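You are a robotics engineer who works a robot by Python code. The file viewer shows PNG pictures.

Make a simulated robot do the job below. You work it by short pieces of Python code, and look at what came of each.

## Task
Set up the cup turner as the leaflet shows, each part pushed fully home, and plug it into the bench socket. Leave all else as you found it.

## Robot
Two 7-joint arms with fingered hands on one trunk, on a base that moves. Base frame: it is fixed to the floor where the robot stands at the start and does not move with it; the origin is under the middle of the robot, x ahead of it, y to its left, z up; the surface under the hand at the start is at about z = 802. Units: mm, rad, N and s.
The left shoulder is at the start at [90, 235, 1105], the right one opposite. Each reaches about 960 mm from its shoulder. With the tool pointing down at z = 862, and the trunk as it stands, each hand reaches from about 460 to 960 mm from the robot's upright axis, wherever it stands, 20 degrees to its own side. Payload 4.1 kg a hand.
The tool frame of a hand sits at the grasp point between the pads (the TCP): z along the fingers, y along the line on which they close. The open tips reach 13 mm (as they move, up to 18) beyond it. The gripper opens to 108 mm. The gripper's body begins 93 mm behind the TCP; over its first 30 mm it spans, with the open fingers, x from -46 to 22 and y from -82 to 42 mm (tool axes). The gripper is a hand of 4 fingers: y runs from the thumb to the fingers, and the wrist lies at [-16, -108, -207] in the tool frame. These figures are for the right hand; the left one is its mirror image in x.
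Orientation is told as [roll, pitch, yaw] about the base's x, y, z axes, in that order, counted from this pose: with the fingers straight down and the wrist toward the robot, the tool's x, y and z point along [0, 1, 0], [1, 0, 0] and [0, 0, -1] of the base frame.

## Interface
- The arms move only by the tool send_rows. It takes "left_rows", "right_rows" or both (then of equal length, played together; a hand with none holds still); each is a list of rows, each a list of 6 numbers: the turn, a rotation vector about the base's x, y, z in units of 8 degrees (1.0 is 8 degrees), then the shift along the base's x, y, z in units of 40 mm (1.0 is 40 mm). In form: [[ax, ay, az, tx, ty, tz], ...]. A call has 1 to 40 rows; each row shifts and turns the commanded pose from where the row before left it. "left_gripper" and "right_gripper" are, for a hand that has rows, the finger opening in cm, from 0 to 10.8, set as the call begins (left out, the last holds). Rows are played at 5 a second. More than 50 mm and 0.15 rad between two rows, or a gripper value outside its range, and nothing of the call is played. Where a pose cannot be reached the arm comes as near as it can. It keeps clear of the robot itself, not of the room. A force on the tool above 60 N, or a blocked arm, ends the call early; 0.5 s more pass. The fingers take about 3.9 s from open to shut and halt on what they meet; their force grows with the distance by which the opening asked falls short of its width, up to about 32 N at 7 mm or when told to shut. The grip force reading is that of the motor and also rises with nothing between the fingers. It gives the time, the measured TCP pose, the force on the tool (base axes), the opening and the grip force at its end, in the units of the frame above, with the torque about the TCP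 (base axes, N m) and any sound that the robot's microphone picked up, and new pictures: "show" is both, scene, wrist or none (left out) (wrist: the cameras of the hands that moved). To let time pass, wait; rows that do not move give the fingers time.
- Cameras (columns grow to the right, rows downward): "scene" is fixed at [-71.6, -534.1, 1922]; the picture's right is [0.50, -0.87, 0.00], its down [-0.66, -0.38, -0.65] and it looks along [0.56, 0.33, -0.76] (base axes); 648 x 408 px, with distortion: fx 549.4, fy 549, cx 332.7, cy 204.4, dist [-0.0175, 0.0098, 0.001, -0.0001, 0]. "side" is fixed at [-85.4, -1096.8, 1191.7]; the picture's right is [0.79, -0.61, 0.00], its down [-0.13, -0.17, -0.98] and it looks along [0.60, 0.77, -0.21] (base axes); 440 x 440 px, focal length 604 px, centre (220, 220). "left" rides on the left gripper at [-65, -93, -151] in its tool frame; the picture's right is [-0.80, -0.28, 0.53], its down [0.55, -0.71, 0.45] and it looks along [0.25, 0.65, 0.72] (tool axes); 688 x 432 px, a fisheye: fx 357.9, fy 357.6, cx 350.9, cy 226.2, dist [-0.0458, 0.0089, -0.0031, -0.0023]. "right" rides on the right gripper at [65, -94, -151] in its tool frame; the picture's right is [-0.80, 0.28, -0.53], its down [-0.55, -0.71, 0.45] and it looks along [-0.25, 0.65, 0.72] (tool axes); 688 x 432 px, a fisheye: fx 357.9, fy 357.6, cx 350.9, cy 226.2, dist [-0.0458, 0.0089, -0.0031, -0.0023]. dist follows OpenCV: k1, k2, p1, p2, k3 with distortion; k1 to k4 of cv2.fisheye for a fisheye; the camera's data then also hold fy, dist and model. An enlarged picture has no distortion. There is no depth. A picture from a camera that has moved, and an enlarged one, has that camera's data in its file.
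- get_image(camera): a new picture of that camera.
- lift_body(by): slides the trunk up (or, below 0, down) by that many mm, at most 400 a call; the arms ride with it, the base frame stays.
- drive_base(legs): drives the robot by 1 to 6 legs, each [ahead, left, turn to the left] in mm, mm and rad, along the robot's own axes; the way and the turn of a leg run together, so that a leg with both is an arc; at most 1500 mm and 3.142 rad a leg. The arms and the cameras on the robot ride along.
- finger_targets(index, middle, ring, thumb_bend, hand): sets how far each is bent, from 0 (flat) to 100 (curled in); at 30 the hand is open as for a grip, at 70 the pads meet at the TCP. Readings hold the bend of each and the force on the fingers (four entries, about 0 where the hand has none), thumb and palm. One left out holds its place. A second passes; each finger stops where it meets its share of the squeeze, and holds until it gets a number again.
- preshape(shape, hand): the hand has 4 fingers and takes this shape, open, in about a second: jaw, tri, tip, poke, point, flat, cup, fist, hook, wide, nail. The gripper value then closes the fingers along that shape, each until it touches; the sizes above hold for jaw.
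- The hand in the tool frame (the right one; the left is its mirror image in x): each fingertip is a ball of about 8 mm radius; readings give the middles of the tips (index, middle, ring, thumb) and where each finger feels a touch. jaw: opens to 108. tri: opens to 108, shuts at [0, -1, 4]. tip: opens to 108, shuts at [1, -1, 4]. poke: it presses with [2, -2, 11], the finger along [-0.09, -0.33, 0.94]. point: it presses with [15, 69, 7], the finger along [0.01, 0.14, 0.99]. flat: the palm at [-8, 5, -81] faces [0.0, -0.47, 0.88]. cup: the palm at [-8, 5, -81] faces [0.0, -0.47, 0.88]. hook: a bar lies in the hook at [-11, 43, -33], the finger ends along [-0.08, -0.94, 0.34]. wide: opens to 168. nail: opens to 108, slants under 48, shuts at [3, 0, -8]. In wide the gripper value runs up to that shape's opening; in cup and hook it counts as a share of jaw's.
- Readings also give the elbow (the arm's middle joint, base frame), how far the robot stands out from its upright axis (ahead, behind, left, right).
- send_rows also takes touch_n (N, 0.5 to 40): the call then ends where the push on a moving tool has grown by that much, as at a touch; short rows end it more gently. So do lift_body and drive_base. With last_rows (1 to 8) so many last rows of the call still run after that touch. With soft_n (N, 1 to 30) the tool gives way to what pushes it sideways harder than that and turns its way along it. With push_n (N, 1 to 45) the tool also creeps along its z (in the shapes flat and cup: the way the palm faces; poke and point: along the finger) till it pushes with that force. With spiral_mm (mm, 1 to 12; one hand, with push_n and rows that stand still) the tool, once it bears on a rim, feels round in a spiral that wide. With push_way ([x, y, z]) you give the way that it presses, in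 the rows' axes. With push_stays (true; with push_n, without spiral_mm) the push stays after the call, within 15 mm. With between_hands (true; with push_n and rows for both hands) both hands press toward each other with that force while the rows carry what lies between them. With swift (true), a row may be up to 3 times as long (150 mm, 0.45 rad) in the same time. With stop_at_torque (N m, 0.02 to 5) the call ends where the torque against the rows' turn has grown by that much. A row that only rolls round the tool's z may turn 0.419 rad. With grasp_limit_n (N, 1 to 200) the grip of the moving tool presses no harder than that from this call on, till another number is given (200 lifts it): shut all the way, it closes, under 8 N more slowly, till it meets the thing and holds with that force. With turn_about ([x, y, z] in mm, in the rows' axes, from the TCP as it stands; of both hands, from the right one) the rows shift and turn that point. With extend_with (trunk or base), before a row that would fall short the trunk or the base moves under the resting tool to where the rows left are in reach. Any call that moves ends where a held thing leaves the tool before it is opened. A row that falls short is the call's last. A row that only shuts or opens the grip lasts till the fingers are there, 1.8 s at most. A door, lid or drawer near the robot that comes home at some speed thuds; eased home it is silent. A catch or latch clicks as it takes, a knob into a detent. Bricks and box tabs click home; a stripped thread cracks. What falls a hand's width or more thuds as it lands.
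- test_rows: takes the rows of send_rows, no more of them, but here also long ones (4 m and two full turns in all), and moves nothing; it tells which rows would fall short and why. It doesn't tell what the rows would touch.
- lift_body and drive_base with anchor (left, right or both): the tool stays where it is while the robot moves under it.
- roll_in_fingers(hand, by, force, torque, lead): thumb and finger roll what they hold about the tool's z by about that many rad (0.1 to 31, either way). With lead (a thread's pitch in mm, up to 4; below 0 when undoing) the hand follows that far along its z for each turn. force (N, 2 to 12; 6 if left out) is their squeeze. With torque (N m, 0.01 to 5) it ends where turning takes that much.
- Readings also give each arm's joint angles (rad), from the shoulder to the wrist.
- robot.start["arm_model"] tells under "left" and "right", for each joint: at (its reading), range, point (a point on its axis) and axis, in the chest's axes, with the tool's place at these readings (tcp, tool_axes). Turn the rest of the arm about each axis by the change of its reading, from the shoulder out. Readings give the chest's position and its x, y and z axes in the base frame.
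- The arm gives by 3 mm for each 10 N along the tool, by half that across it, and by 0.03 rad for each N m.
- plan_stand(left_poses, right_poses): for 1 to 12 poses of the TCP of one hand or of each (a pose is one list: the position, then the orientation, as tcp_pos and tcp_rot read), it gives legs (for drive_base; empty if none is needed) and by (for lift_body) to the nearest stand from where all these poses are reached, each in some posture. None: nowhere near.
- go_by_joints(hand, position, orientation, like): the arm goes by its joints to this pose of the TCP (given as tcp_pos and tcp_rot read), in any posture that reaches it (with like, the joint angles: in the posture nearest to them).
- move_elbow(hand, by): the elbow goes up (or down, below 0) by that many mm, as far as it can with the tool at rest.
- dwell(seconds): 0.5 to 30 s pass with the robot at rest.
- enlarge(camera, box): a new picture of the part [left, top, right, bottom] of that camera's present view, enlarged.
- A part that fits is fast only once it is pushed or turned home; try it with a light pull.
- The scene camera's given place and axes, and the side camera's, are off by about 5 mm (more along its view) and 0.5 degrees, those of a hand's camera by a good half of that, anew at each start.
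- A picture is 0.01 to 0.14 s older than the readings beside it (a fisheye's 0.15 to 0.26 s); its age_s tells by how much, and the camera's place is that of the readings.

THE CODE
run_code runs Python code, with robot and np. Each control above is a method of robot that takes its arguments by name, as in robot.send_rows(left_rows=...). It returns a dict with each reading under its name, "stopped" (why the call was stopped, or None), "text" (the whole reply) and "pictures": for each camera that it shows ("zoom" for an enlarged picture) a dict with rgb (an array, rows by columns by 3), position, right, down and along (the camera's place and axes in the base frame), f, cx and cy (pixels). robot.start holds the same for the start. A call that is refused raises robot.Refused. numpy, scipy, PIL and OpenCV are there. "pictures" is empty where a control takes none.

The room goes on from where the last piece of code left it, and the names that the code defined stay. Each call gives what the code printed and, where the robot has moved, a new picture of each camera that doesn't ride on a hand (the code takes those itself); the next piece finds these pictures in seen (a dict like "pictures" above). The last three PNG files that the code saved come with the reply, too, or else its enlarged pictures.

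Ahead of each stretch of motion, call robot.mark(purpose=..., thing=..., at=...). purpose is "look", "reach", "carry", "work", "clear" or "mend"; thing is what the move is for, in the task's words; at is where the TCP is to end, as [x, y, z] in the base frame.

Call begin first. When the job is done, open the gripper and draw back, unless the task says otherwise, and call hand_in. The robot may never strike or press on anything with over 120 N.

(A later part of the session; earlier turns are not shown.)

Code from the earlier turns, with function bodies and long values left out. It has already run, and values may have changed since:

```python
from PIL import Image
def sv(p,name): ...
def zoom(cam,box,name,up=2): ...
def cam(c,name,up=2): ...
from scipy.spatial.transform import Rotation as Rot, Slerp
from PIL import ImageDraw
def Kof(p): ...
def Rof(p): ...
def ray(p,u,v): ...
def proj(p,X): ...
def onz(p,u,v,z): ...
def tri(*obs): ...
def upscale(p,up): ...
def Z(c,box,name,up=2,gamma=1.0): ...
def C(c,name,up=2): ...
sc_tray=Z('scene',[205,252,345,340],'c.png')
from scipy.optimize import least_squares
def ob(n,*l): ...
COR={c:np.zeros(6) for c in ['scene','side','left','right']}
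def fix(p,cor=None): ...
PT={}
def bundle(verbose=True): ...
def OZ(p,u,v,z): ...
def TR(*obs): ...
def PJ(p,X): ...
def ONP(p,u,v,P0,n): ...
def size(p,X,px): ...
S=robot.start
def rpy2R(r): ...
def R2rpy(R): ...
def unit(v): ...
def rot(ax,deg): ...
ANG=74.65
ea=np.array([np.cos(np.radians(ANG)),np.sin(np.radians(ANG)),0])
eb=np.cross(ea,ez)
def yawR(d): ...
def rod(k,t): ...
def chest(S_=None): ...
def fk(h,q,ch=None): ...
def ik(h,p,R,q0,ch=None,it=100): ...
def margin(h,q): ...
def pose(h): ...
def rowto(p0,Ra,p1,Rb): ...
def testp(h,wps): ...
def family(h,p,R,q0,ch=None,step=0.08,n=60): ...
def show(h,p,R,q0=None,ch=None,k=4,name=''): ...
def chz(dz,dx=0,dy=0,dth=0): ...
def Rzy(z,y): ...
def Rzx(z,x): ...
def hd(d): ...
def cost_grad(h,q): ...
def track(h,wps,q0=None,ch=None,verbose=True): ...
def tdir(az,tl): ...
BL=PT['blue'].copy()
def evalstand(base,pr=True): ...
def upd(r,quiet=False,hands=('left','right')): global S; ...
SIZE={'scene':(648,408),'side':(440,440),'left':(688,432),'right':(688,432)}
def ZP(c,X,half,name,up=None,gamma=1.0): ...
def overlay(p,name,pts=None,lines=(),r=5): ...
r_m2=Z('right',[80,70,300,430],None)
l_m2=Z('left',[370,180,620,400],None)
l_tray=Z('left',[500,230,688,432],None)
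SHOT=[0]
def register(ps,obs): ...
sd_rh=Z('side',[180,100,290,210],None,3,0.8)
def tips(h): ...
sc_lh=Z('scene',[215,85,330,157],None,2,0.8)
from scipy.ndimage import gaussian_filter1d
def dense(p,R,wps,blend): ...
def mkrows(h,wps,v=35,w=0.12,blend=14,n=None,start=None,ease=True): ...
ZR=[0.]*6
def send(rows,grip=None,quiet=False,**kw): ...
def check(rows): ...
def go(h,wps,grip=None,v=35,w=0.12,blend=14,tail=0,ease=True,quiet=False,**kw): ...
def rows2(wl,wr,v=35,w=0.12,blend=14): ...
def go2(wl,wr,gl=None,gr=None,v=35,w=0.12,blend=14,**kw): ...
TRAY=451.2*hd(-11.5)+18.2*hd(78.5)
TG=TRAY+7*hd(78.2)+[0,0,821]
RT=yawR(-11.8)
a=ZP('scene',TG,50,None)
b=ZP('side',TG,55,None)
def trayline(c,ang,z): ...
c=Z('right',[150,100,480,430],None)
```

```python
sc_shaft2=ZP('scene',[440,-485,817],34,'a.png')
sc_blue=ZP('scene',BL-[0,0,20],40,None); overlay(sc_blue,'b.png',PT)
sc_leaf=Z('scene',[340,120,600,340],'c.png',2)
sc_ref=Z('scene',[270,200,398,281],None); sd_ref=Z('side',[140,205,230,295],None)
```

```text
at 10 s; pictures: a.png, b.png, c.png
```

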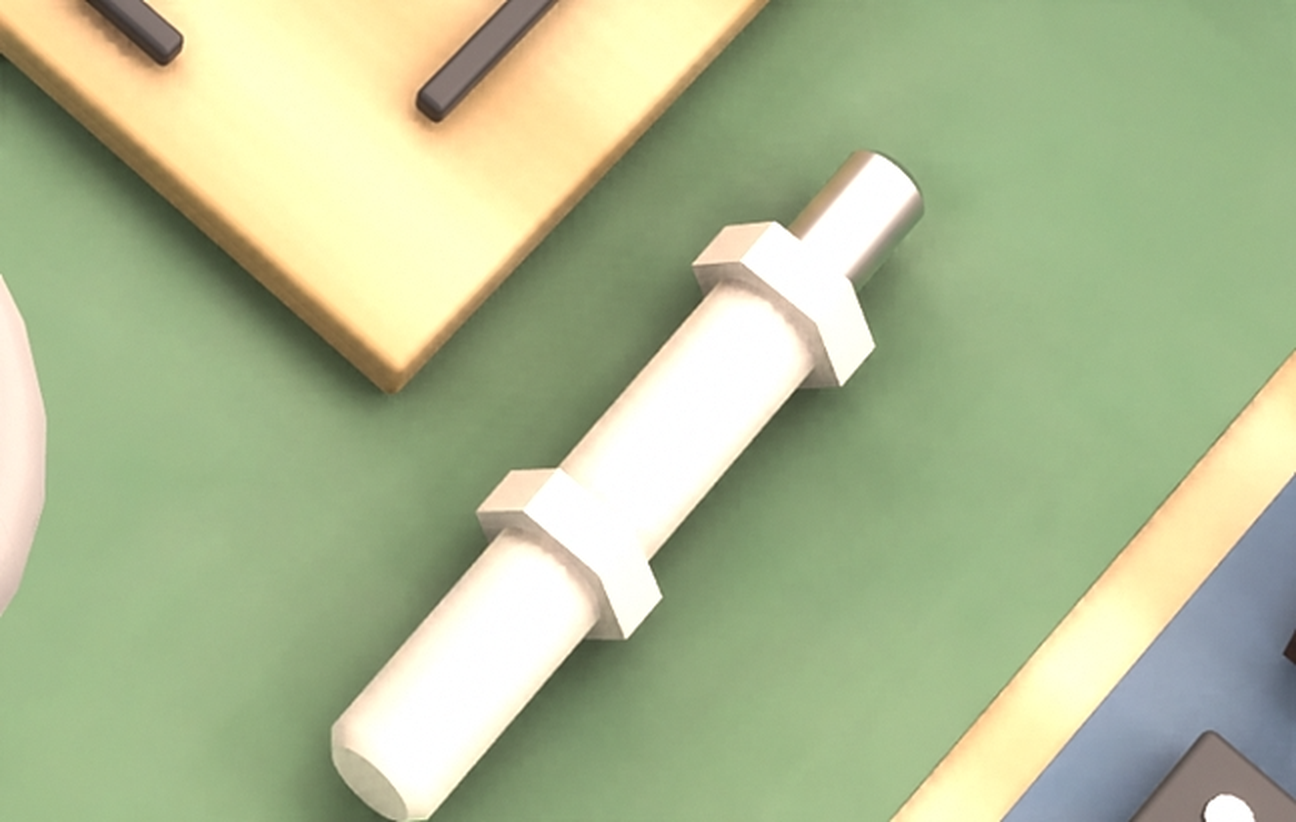

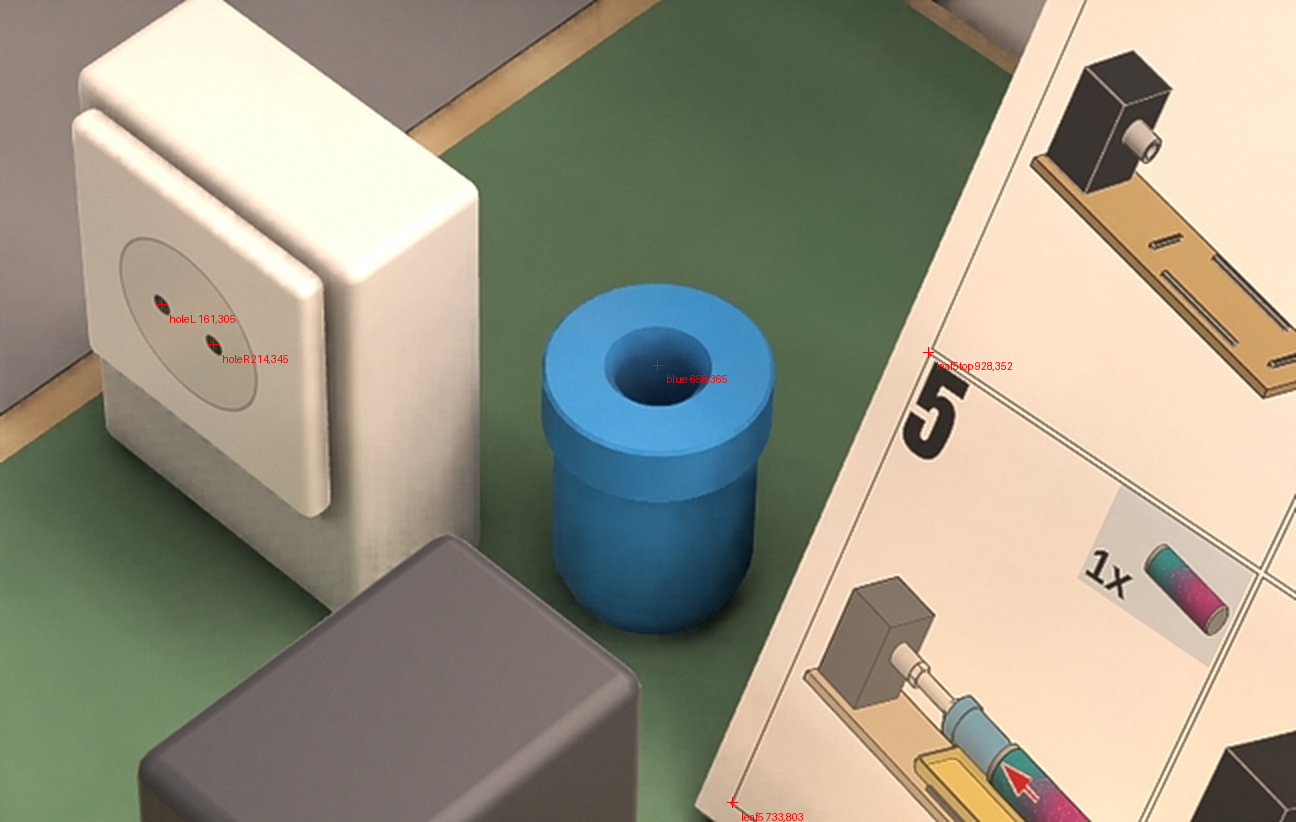

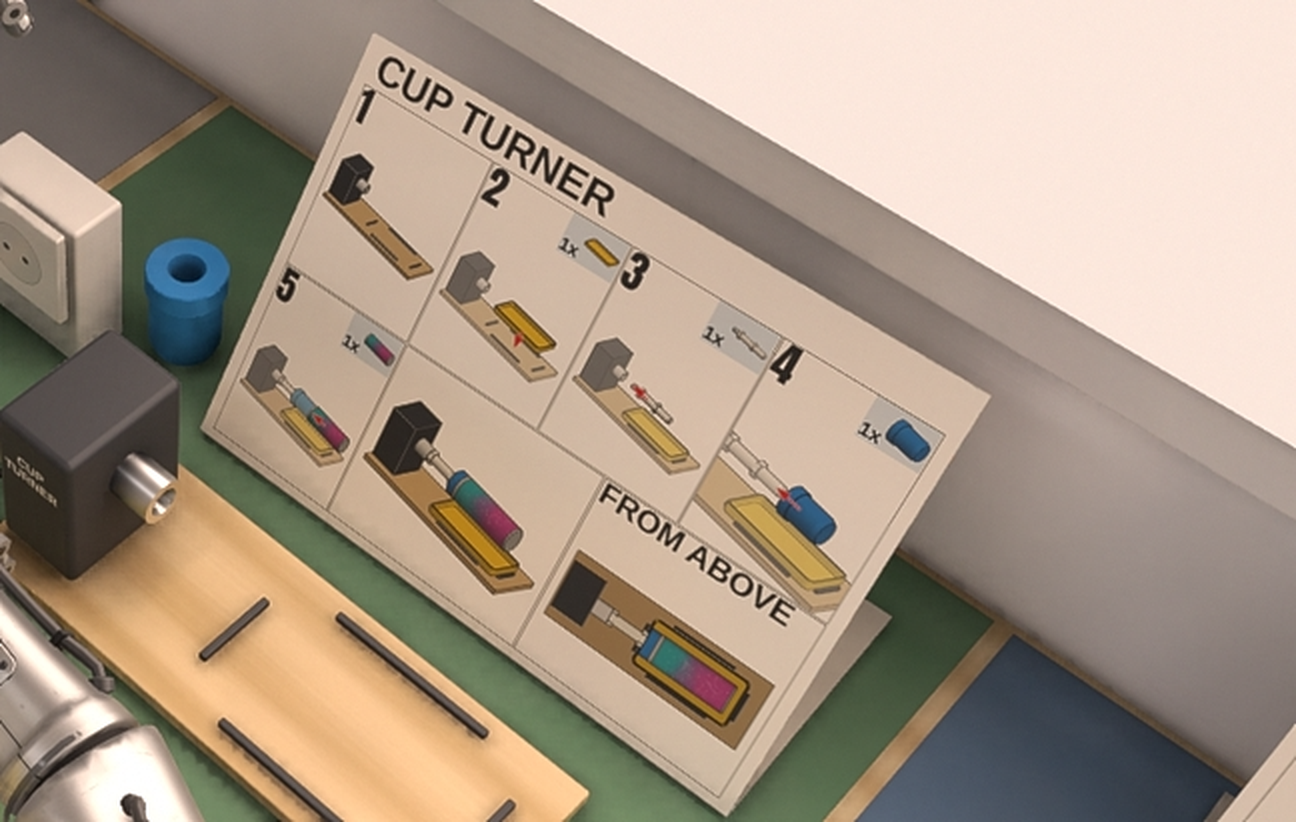

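```python
go('right',[(TG-0.6*eb,RT)],v=10,touch_n=4,quiet=True); print(S['stopped'],S['right_tcp_pos'],S['right_finger forces'])
if not S['stopped']:
    r=send({'right':[ZR]*4},{'right':8.5},grasp_limit_n=14)
b=ZP('side',TG,55,None); overlay(b,'b.png',tips('right'))
c=Z('right',[150,100,480,430],None); overlay(c,'c.png',{**tips('right')},[trayline(TRAY,-11.8,820.5)])
```

```text
None [447.4, -65.4, 823.2] [0.0, 0.1, 0.0, 0.0, 0.0, 0.0]
clock: 13.5
right_tcp_pos: [447.5, -65.1, 823.4]
right_tcp_rot: [0.005, 0.0, -0.208]
right_wrist_force: [0.3, -1.3, 1.8]
right_mean force: [0.17, -0.01, 0.45]
right_wrist_torque: [-0.02, -0.14, -0.05]
right_grip_width: 100.0
right_grip_force: 14.2
right_finger forces: [10.2, 2.6, 1.7, 0.0, 13.4, 0.0]
right_fingertips: [[8.8, 54.6, 5.9], [-9.7, 53.8, 3.3], [-27.8, 54.6, 0.7], [-6.8, -56.5, 3.1]]
right_touch: [[8.7, 47.8, 1.9], [-10.4, 47.9, 3.4], [-27.7, 47.3, 2.2], [-6.5, -50.8, 1.8]]
right_joint angles: [1.234, 0.188, -1.285, 1.621, -2.564, 1.477, -1.728]
right_elbow: [227.9, -373.2, 1074.1]
right joints allow a turn about the tool's z of: [1.745, -1.047]
robot x, y, heading: [-93.3, -0.4, -0.452]
chest position: [-86.1, 0.2, 1193.0]
at 14 s; pictures: scene, side, b.png, c.png
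```

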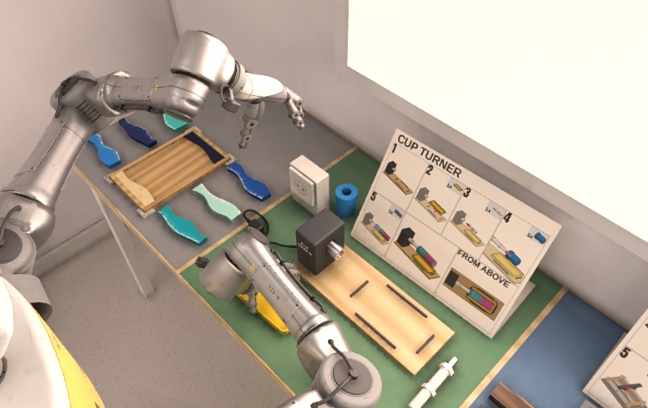

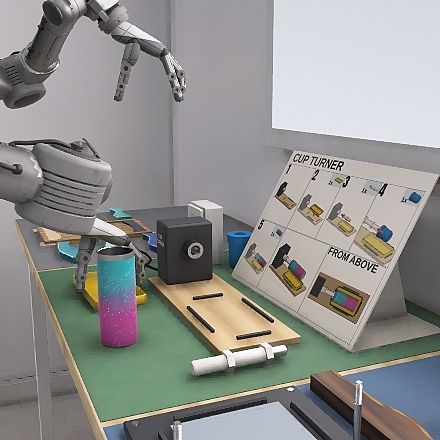

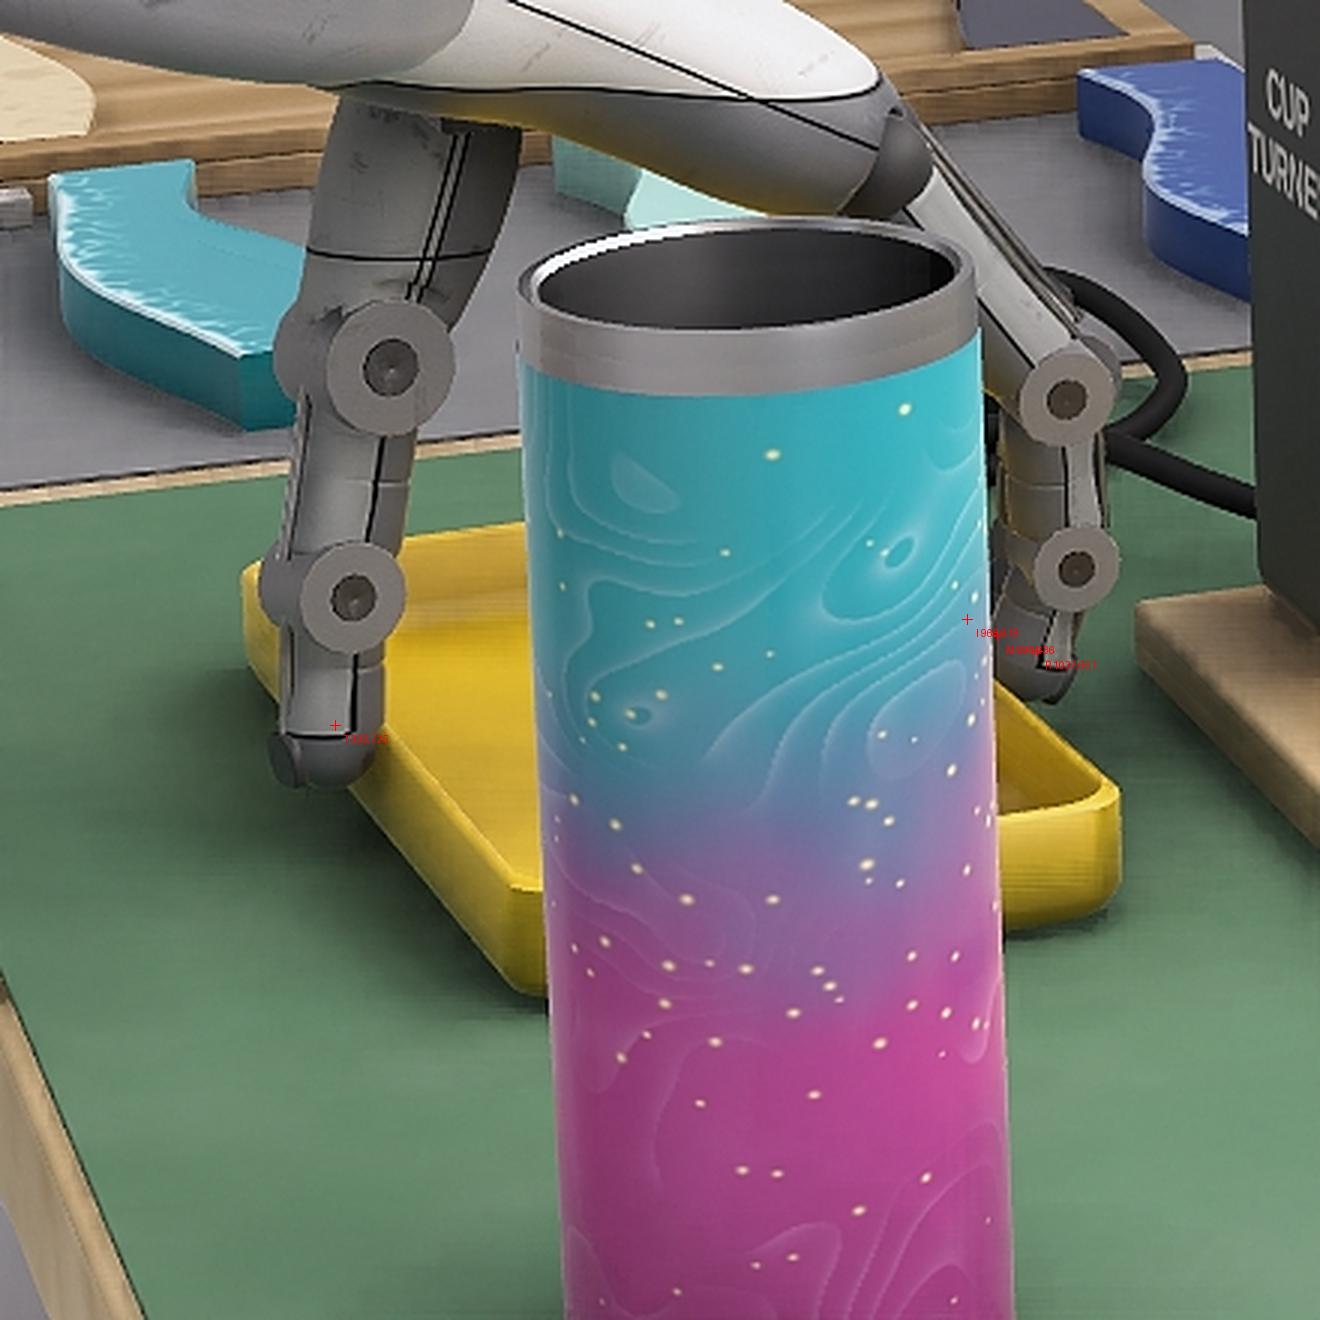

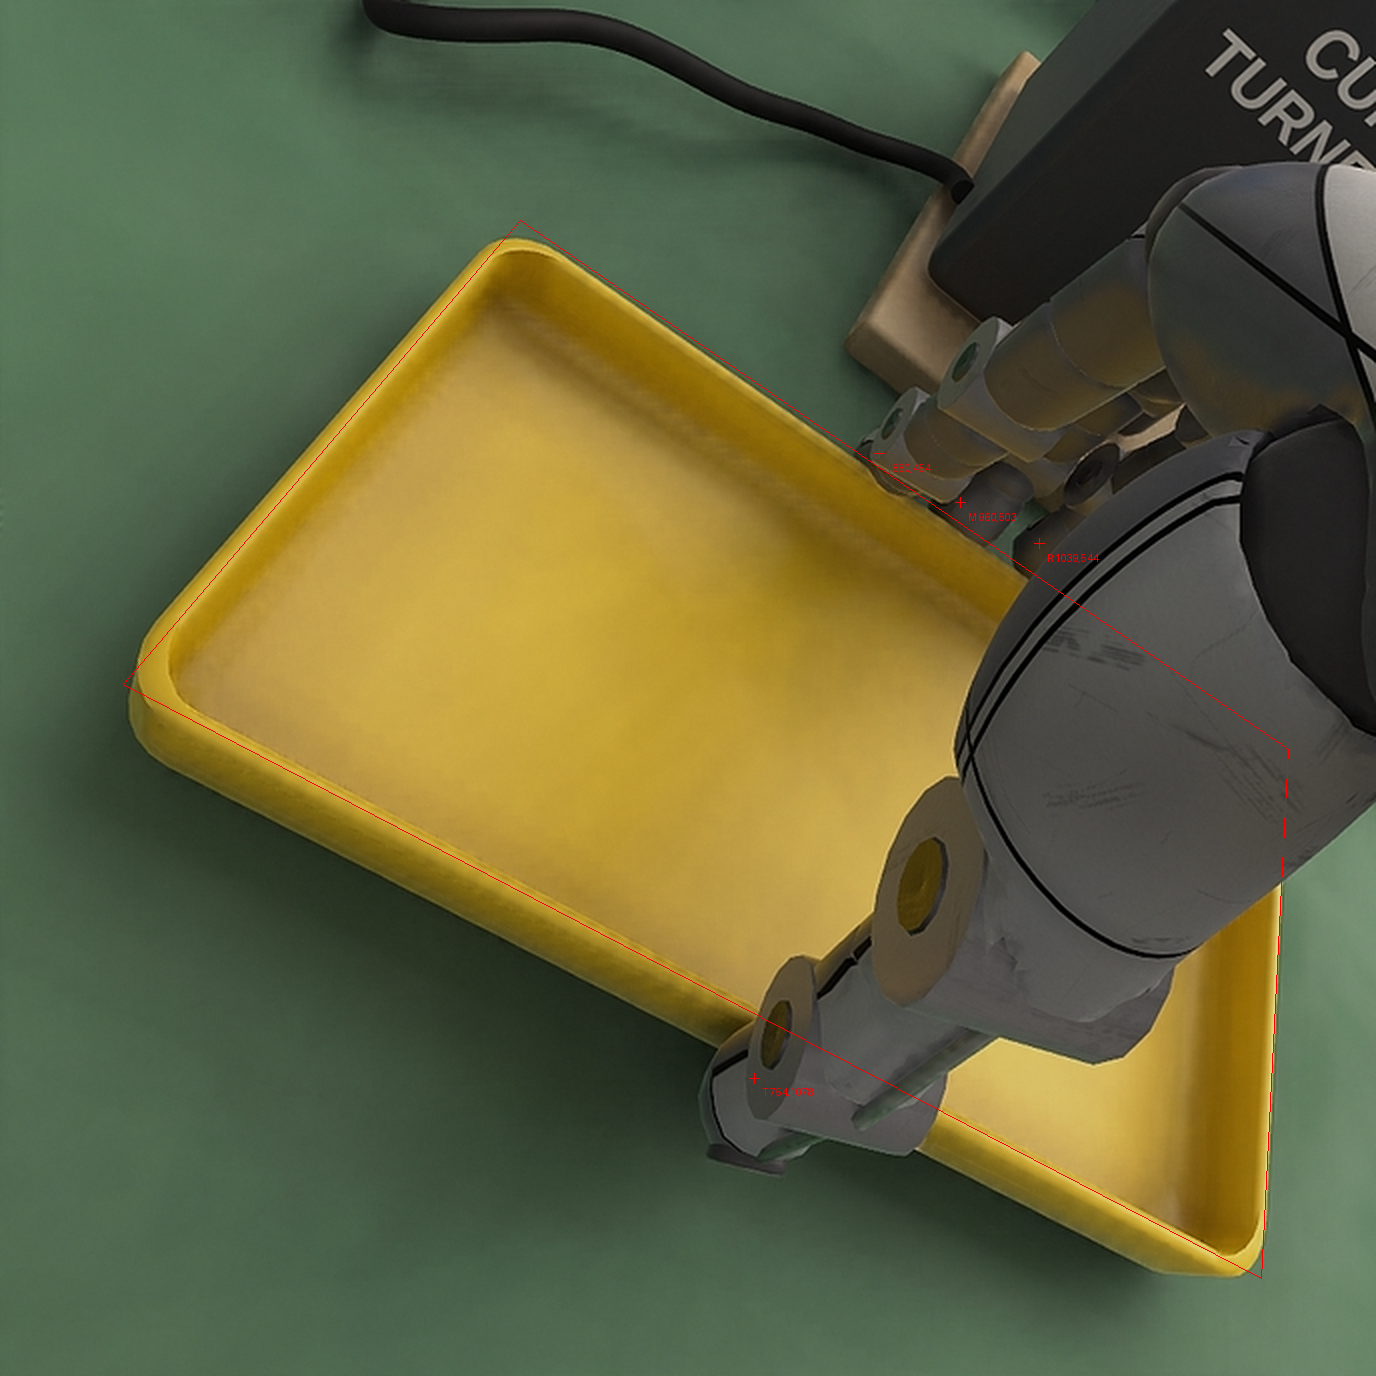

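```python
RC=np.mean([PT[k+j] for k in 'ABCD' for j in '01'],0); RB=yawR(ANG-90)
TP=RC*[1,1,0]+6.7*ea+2.2*eb+[0,0,834.5]
robot.mark(purpose='carry',thing='tray',at=[float(x) for x in TP])
p,R=pose('right')
go('right',[(p+[0,0,50],RT),(p-35*ea+8*eb+[0,0,170],RT),(TP+25*ea-15*eb+[0,0,160],RB),(TP+[0,0,70],RB),(TP+[0,0,13],RB)],v=30,blend=20,tail=1)
tl=[trayline(RC,ANG-90,845)]
a=ZP('scene',RC,50,None); overlay(a,'a.png',PT,tl)
b=ZP('side',RC,70,None); overlay(b,'b.png',PT,tl)
c=Z('right',[150,100,480,430],None); overlay(c,'c.png',PT,tl)
```

```text
clock: 16.4
right_tcp_pos: [495.9, -221.8, 994.2]
right_tcp_rot: [0.0, 0.002, -0.236]
right_wrist_force: [1.0, 1.0, 0.8]
right_wrist_torque: [-0.02, -0.01, -0.01]
right_grip_width: 86.3
right_grip_force: 0.0
right_finger forces: [0.0, 0.0, 0.1, 0.0, 0.1, 0.0]
right_fingertips: [[8.0, 51.8, 5.1], [-9.8, 49.3, 4.3], [-27.2, 50.8, -0.5], [-5.0, -49.7, 3.2]]
right_joint angles: [1.368, 0.541, -1.021, 1.653, -2.251, 1.487, -2.051]
right_elbow: [192.9, -483.3, 1171.2]
right joints allow a turn about the tool's z of: [6.283, -0.698]
robot x, y, heading: [-93.3, -0.4, -0.452]
chest position: [-85.8, 0.5, 1191.5]
heard: thud
stopped in row 12 (right hand): the held thing left the tool; the commanded pose is now the measured one
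STOPPED stopped in row 12 (right hand): the held thing left the tool; the commanded pose is now the measured one
at 16 s; pictures: scene, side, a.png, b.png, c.png
```

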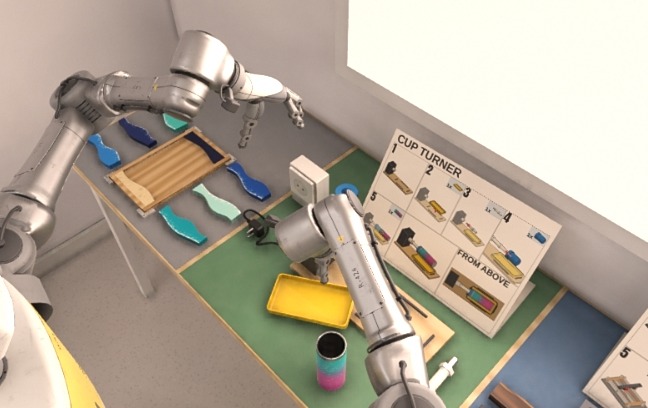

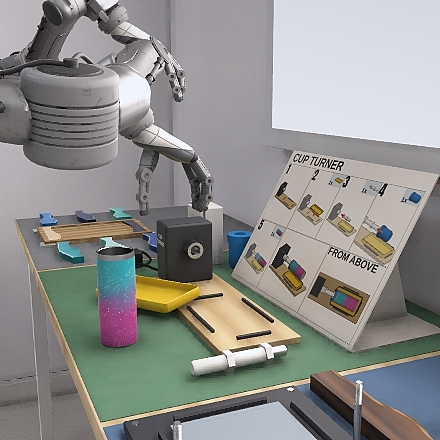

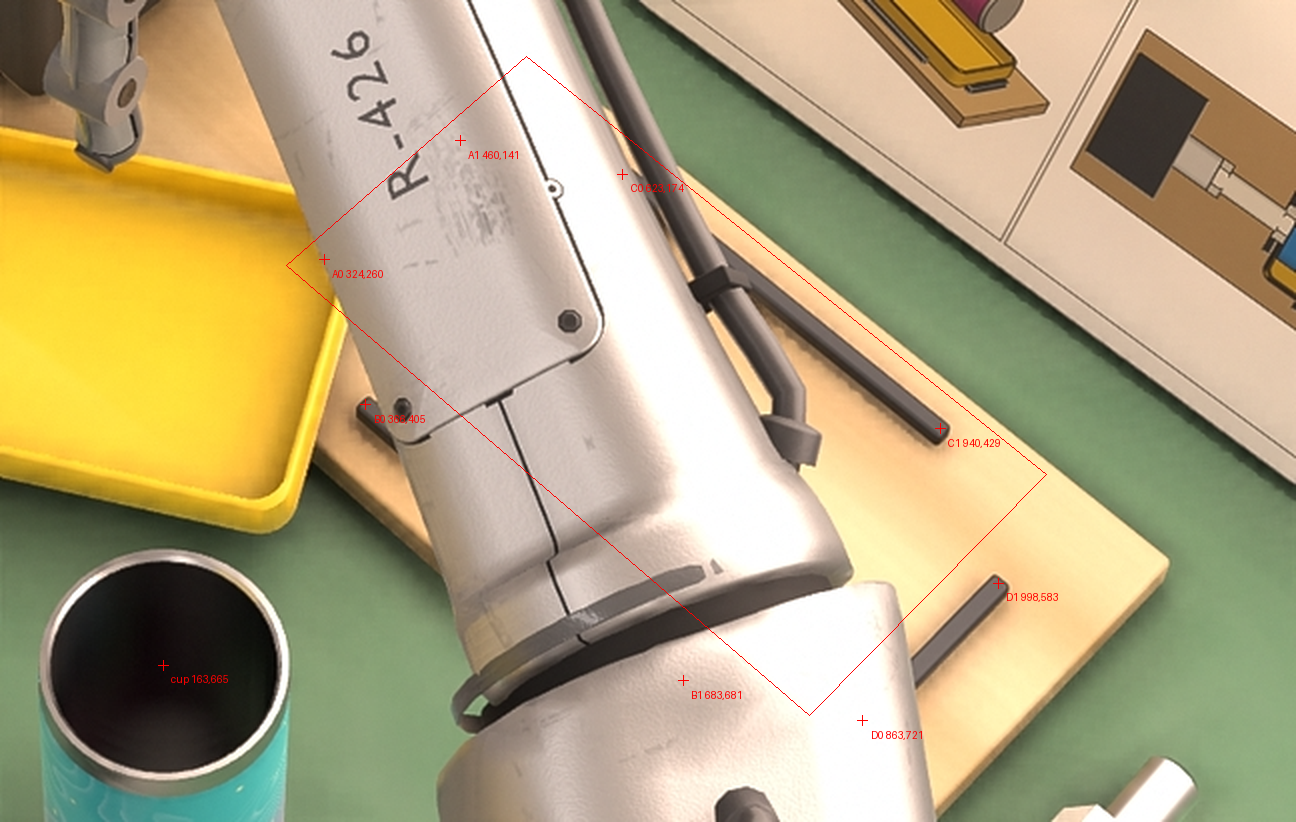

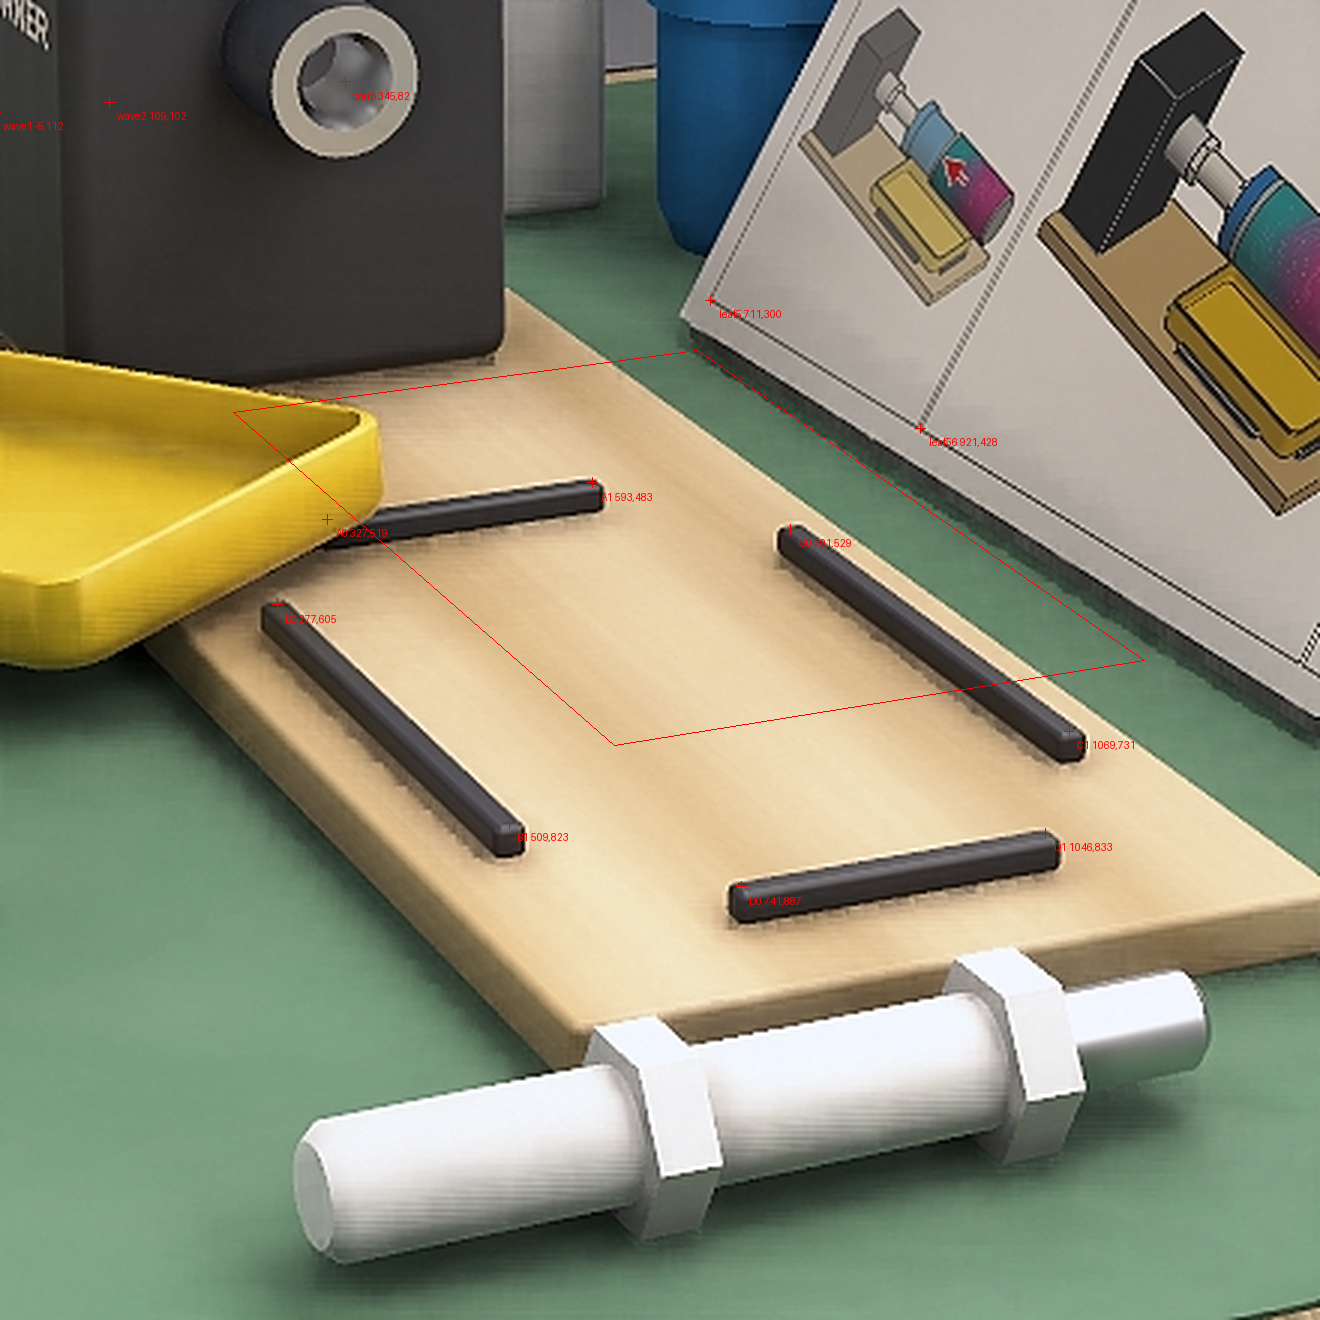

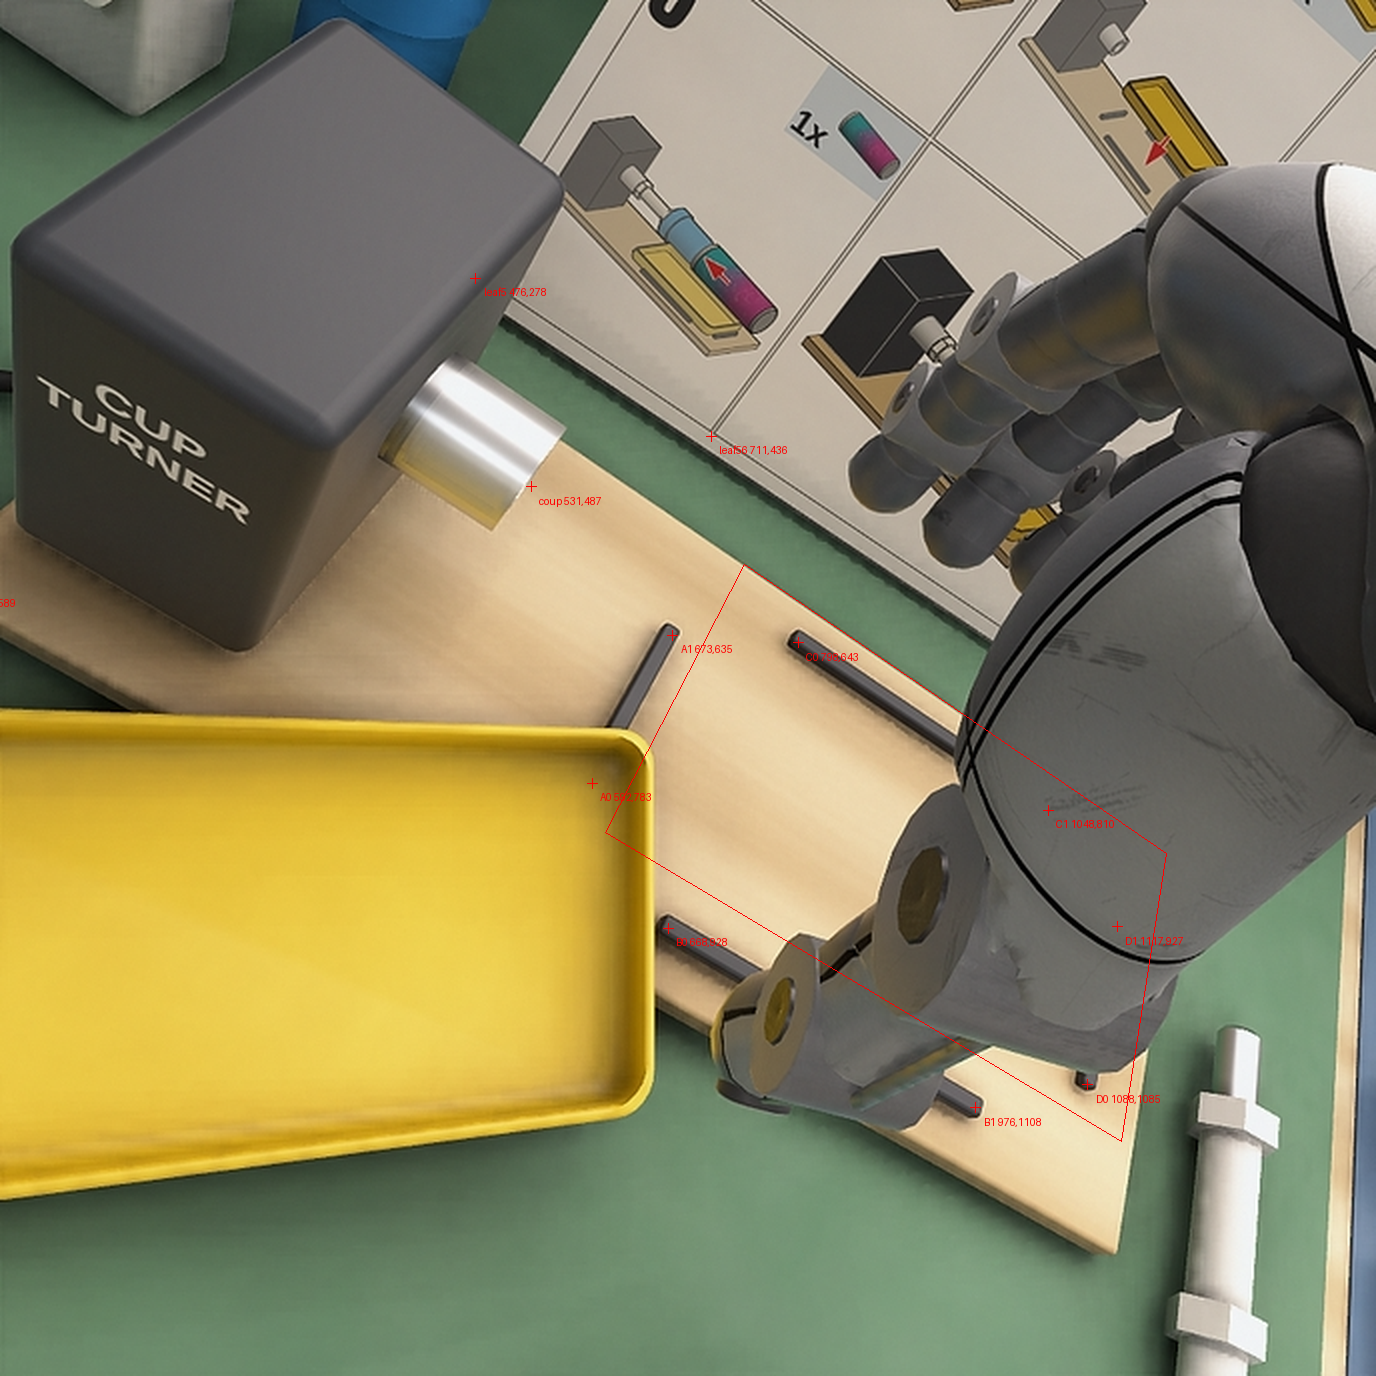

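```python
r_t=c
X=np.array([460,-170,825.])
sc_t=ZP('scene',X,42,'a.png'); sd_t=ZP('side',X,62,'b.png'); l_t=ZP('left',X,85,None); overlay(l_t,'c.png',PT)
```

```text
at 16 s; pictures: a.png, b.png, c.png
```

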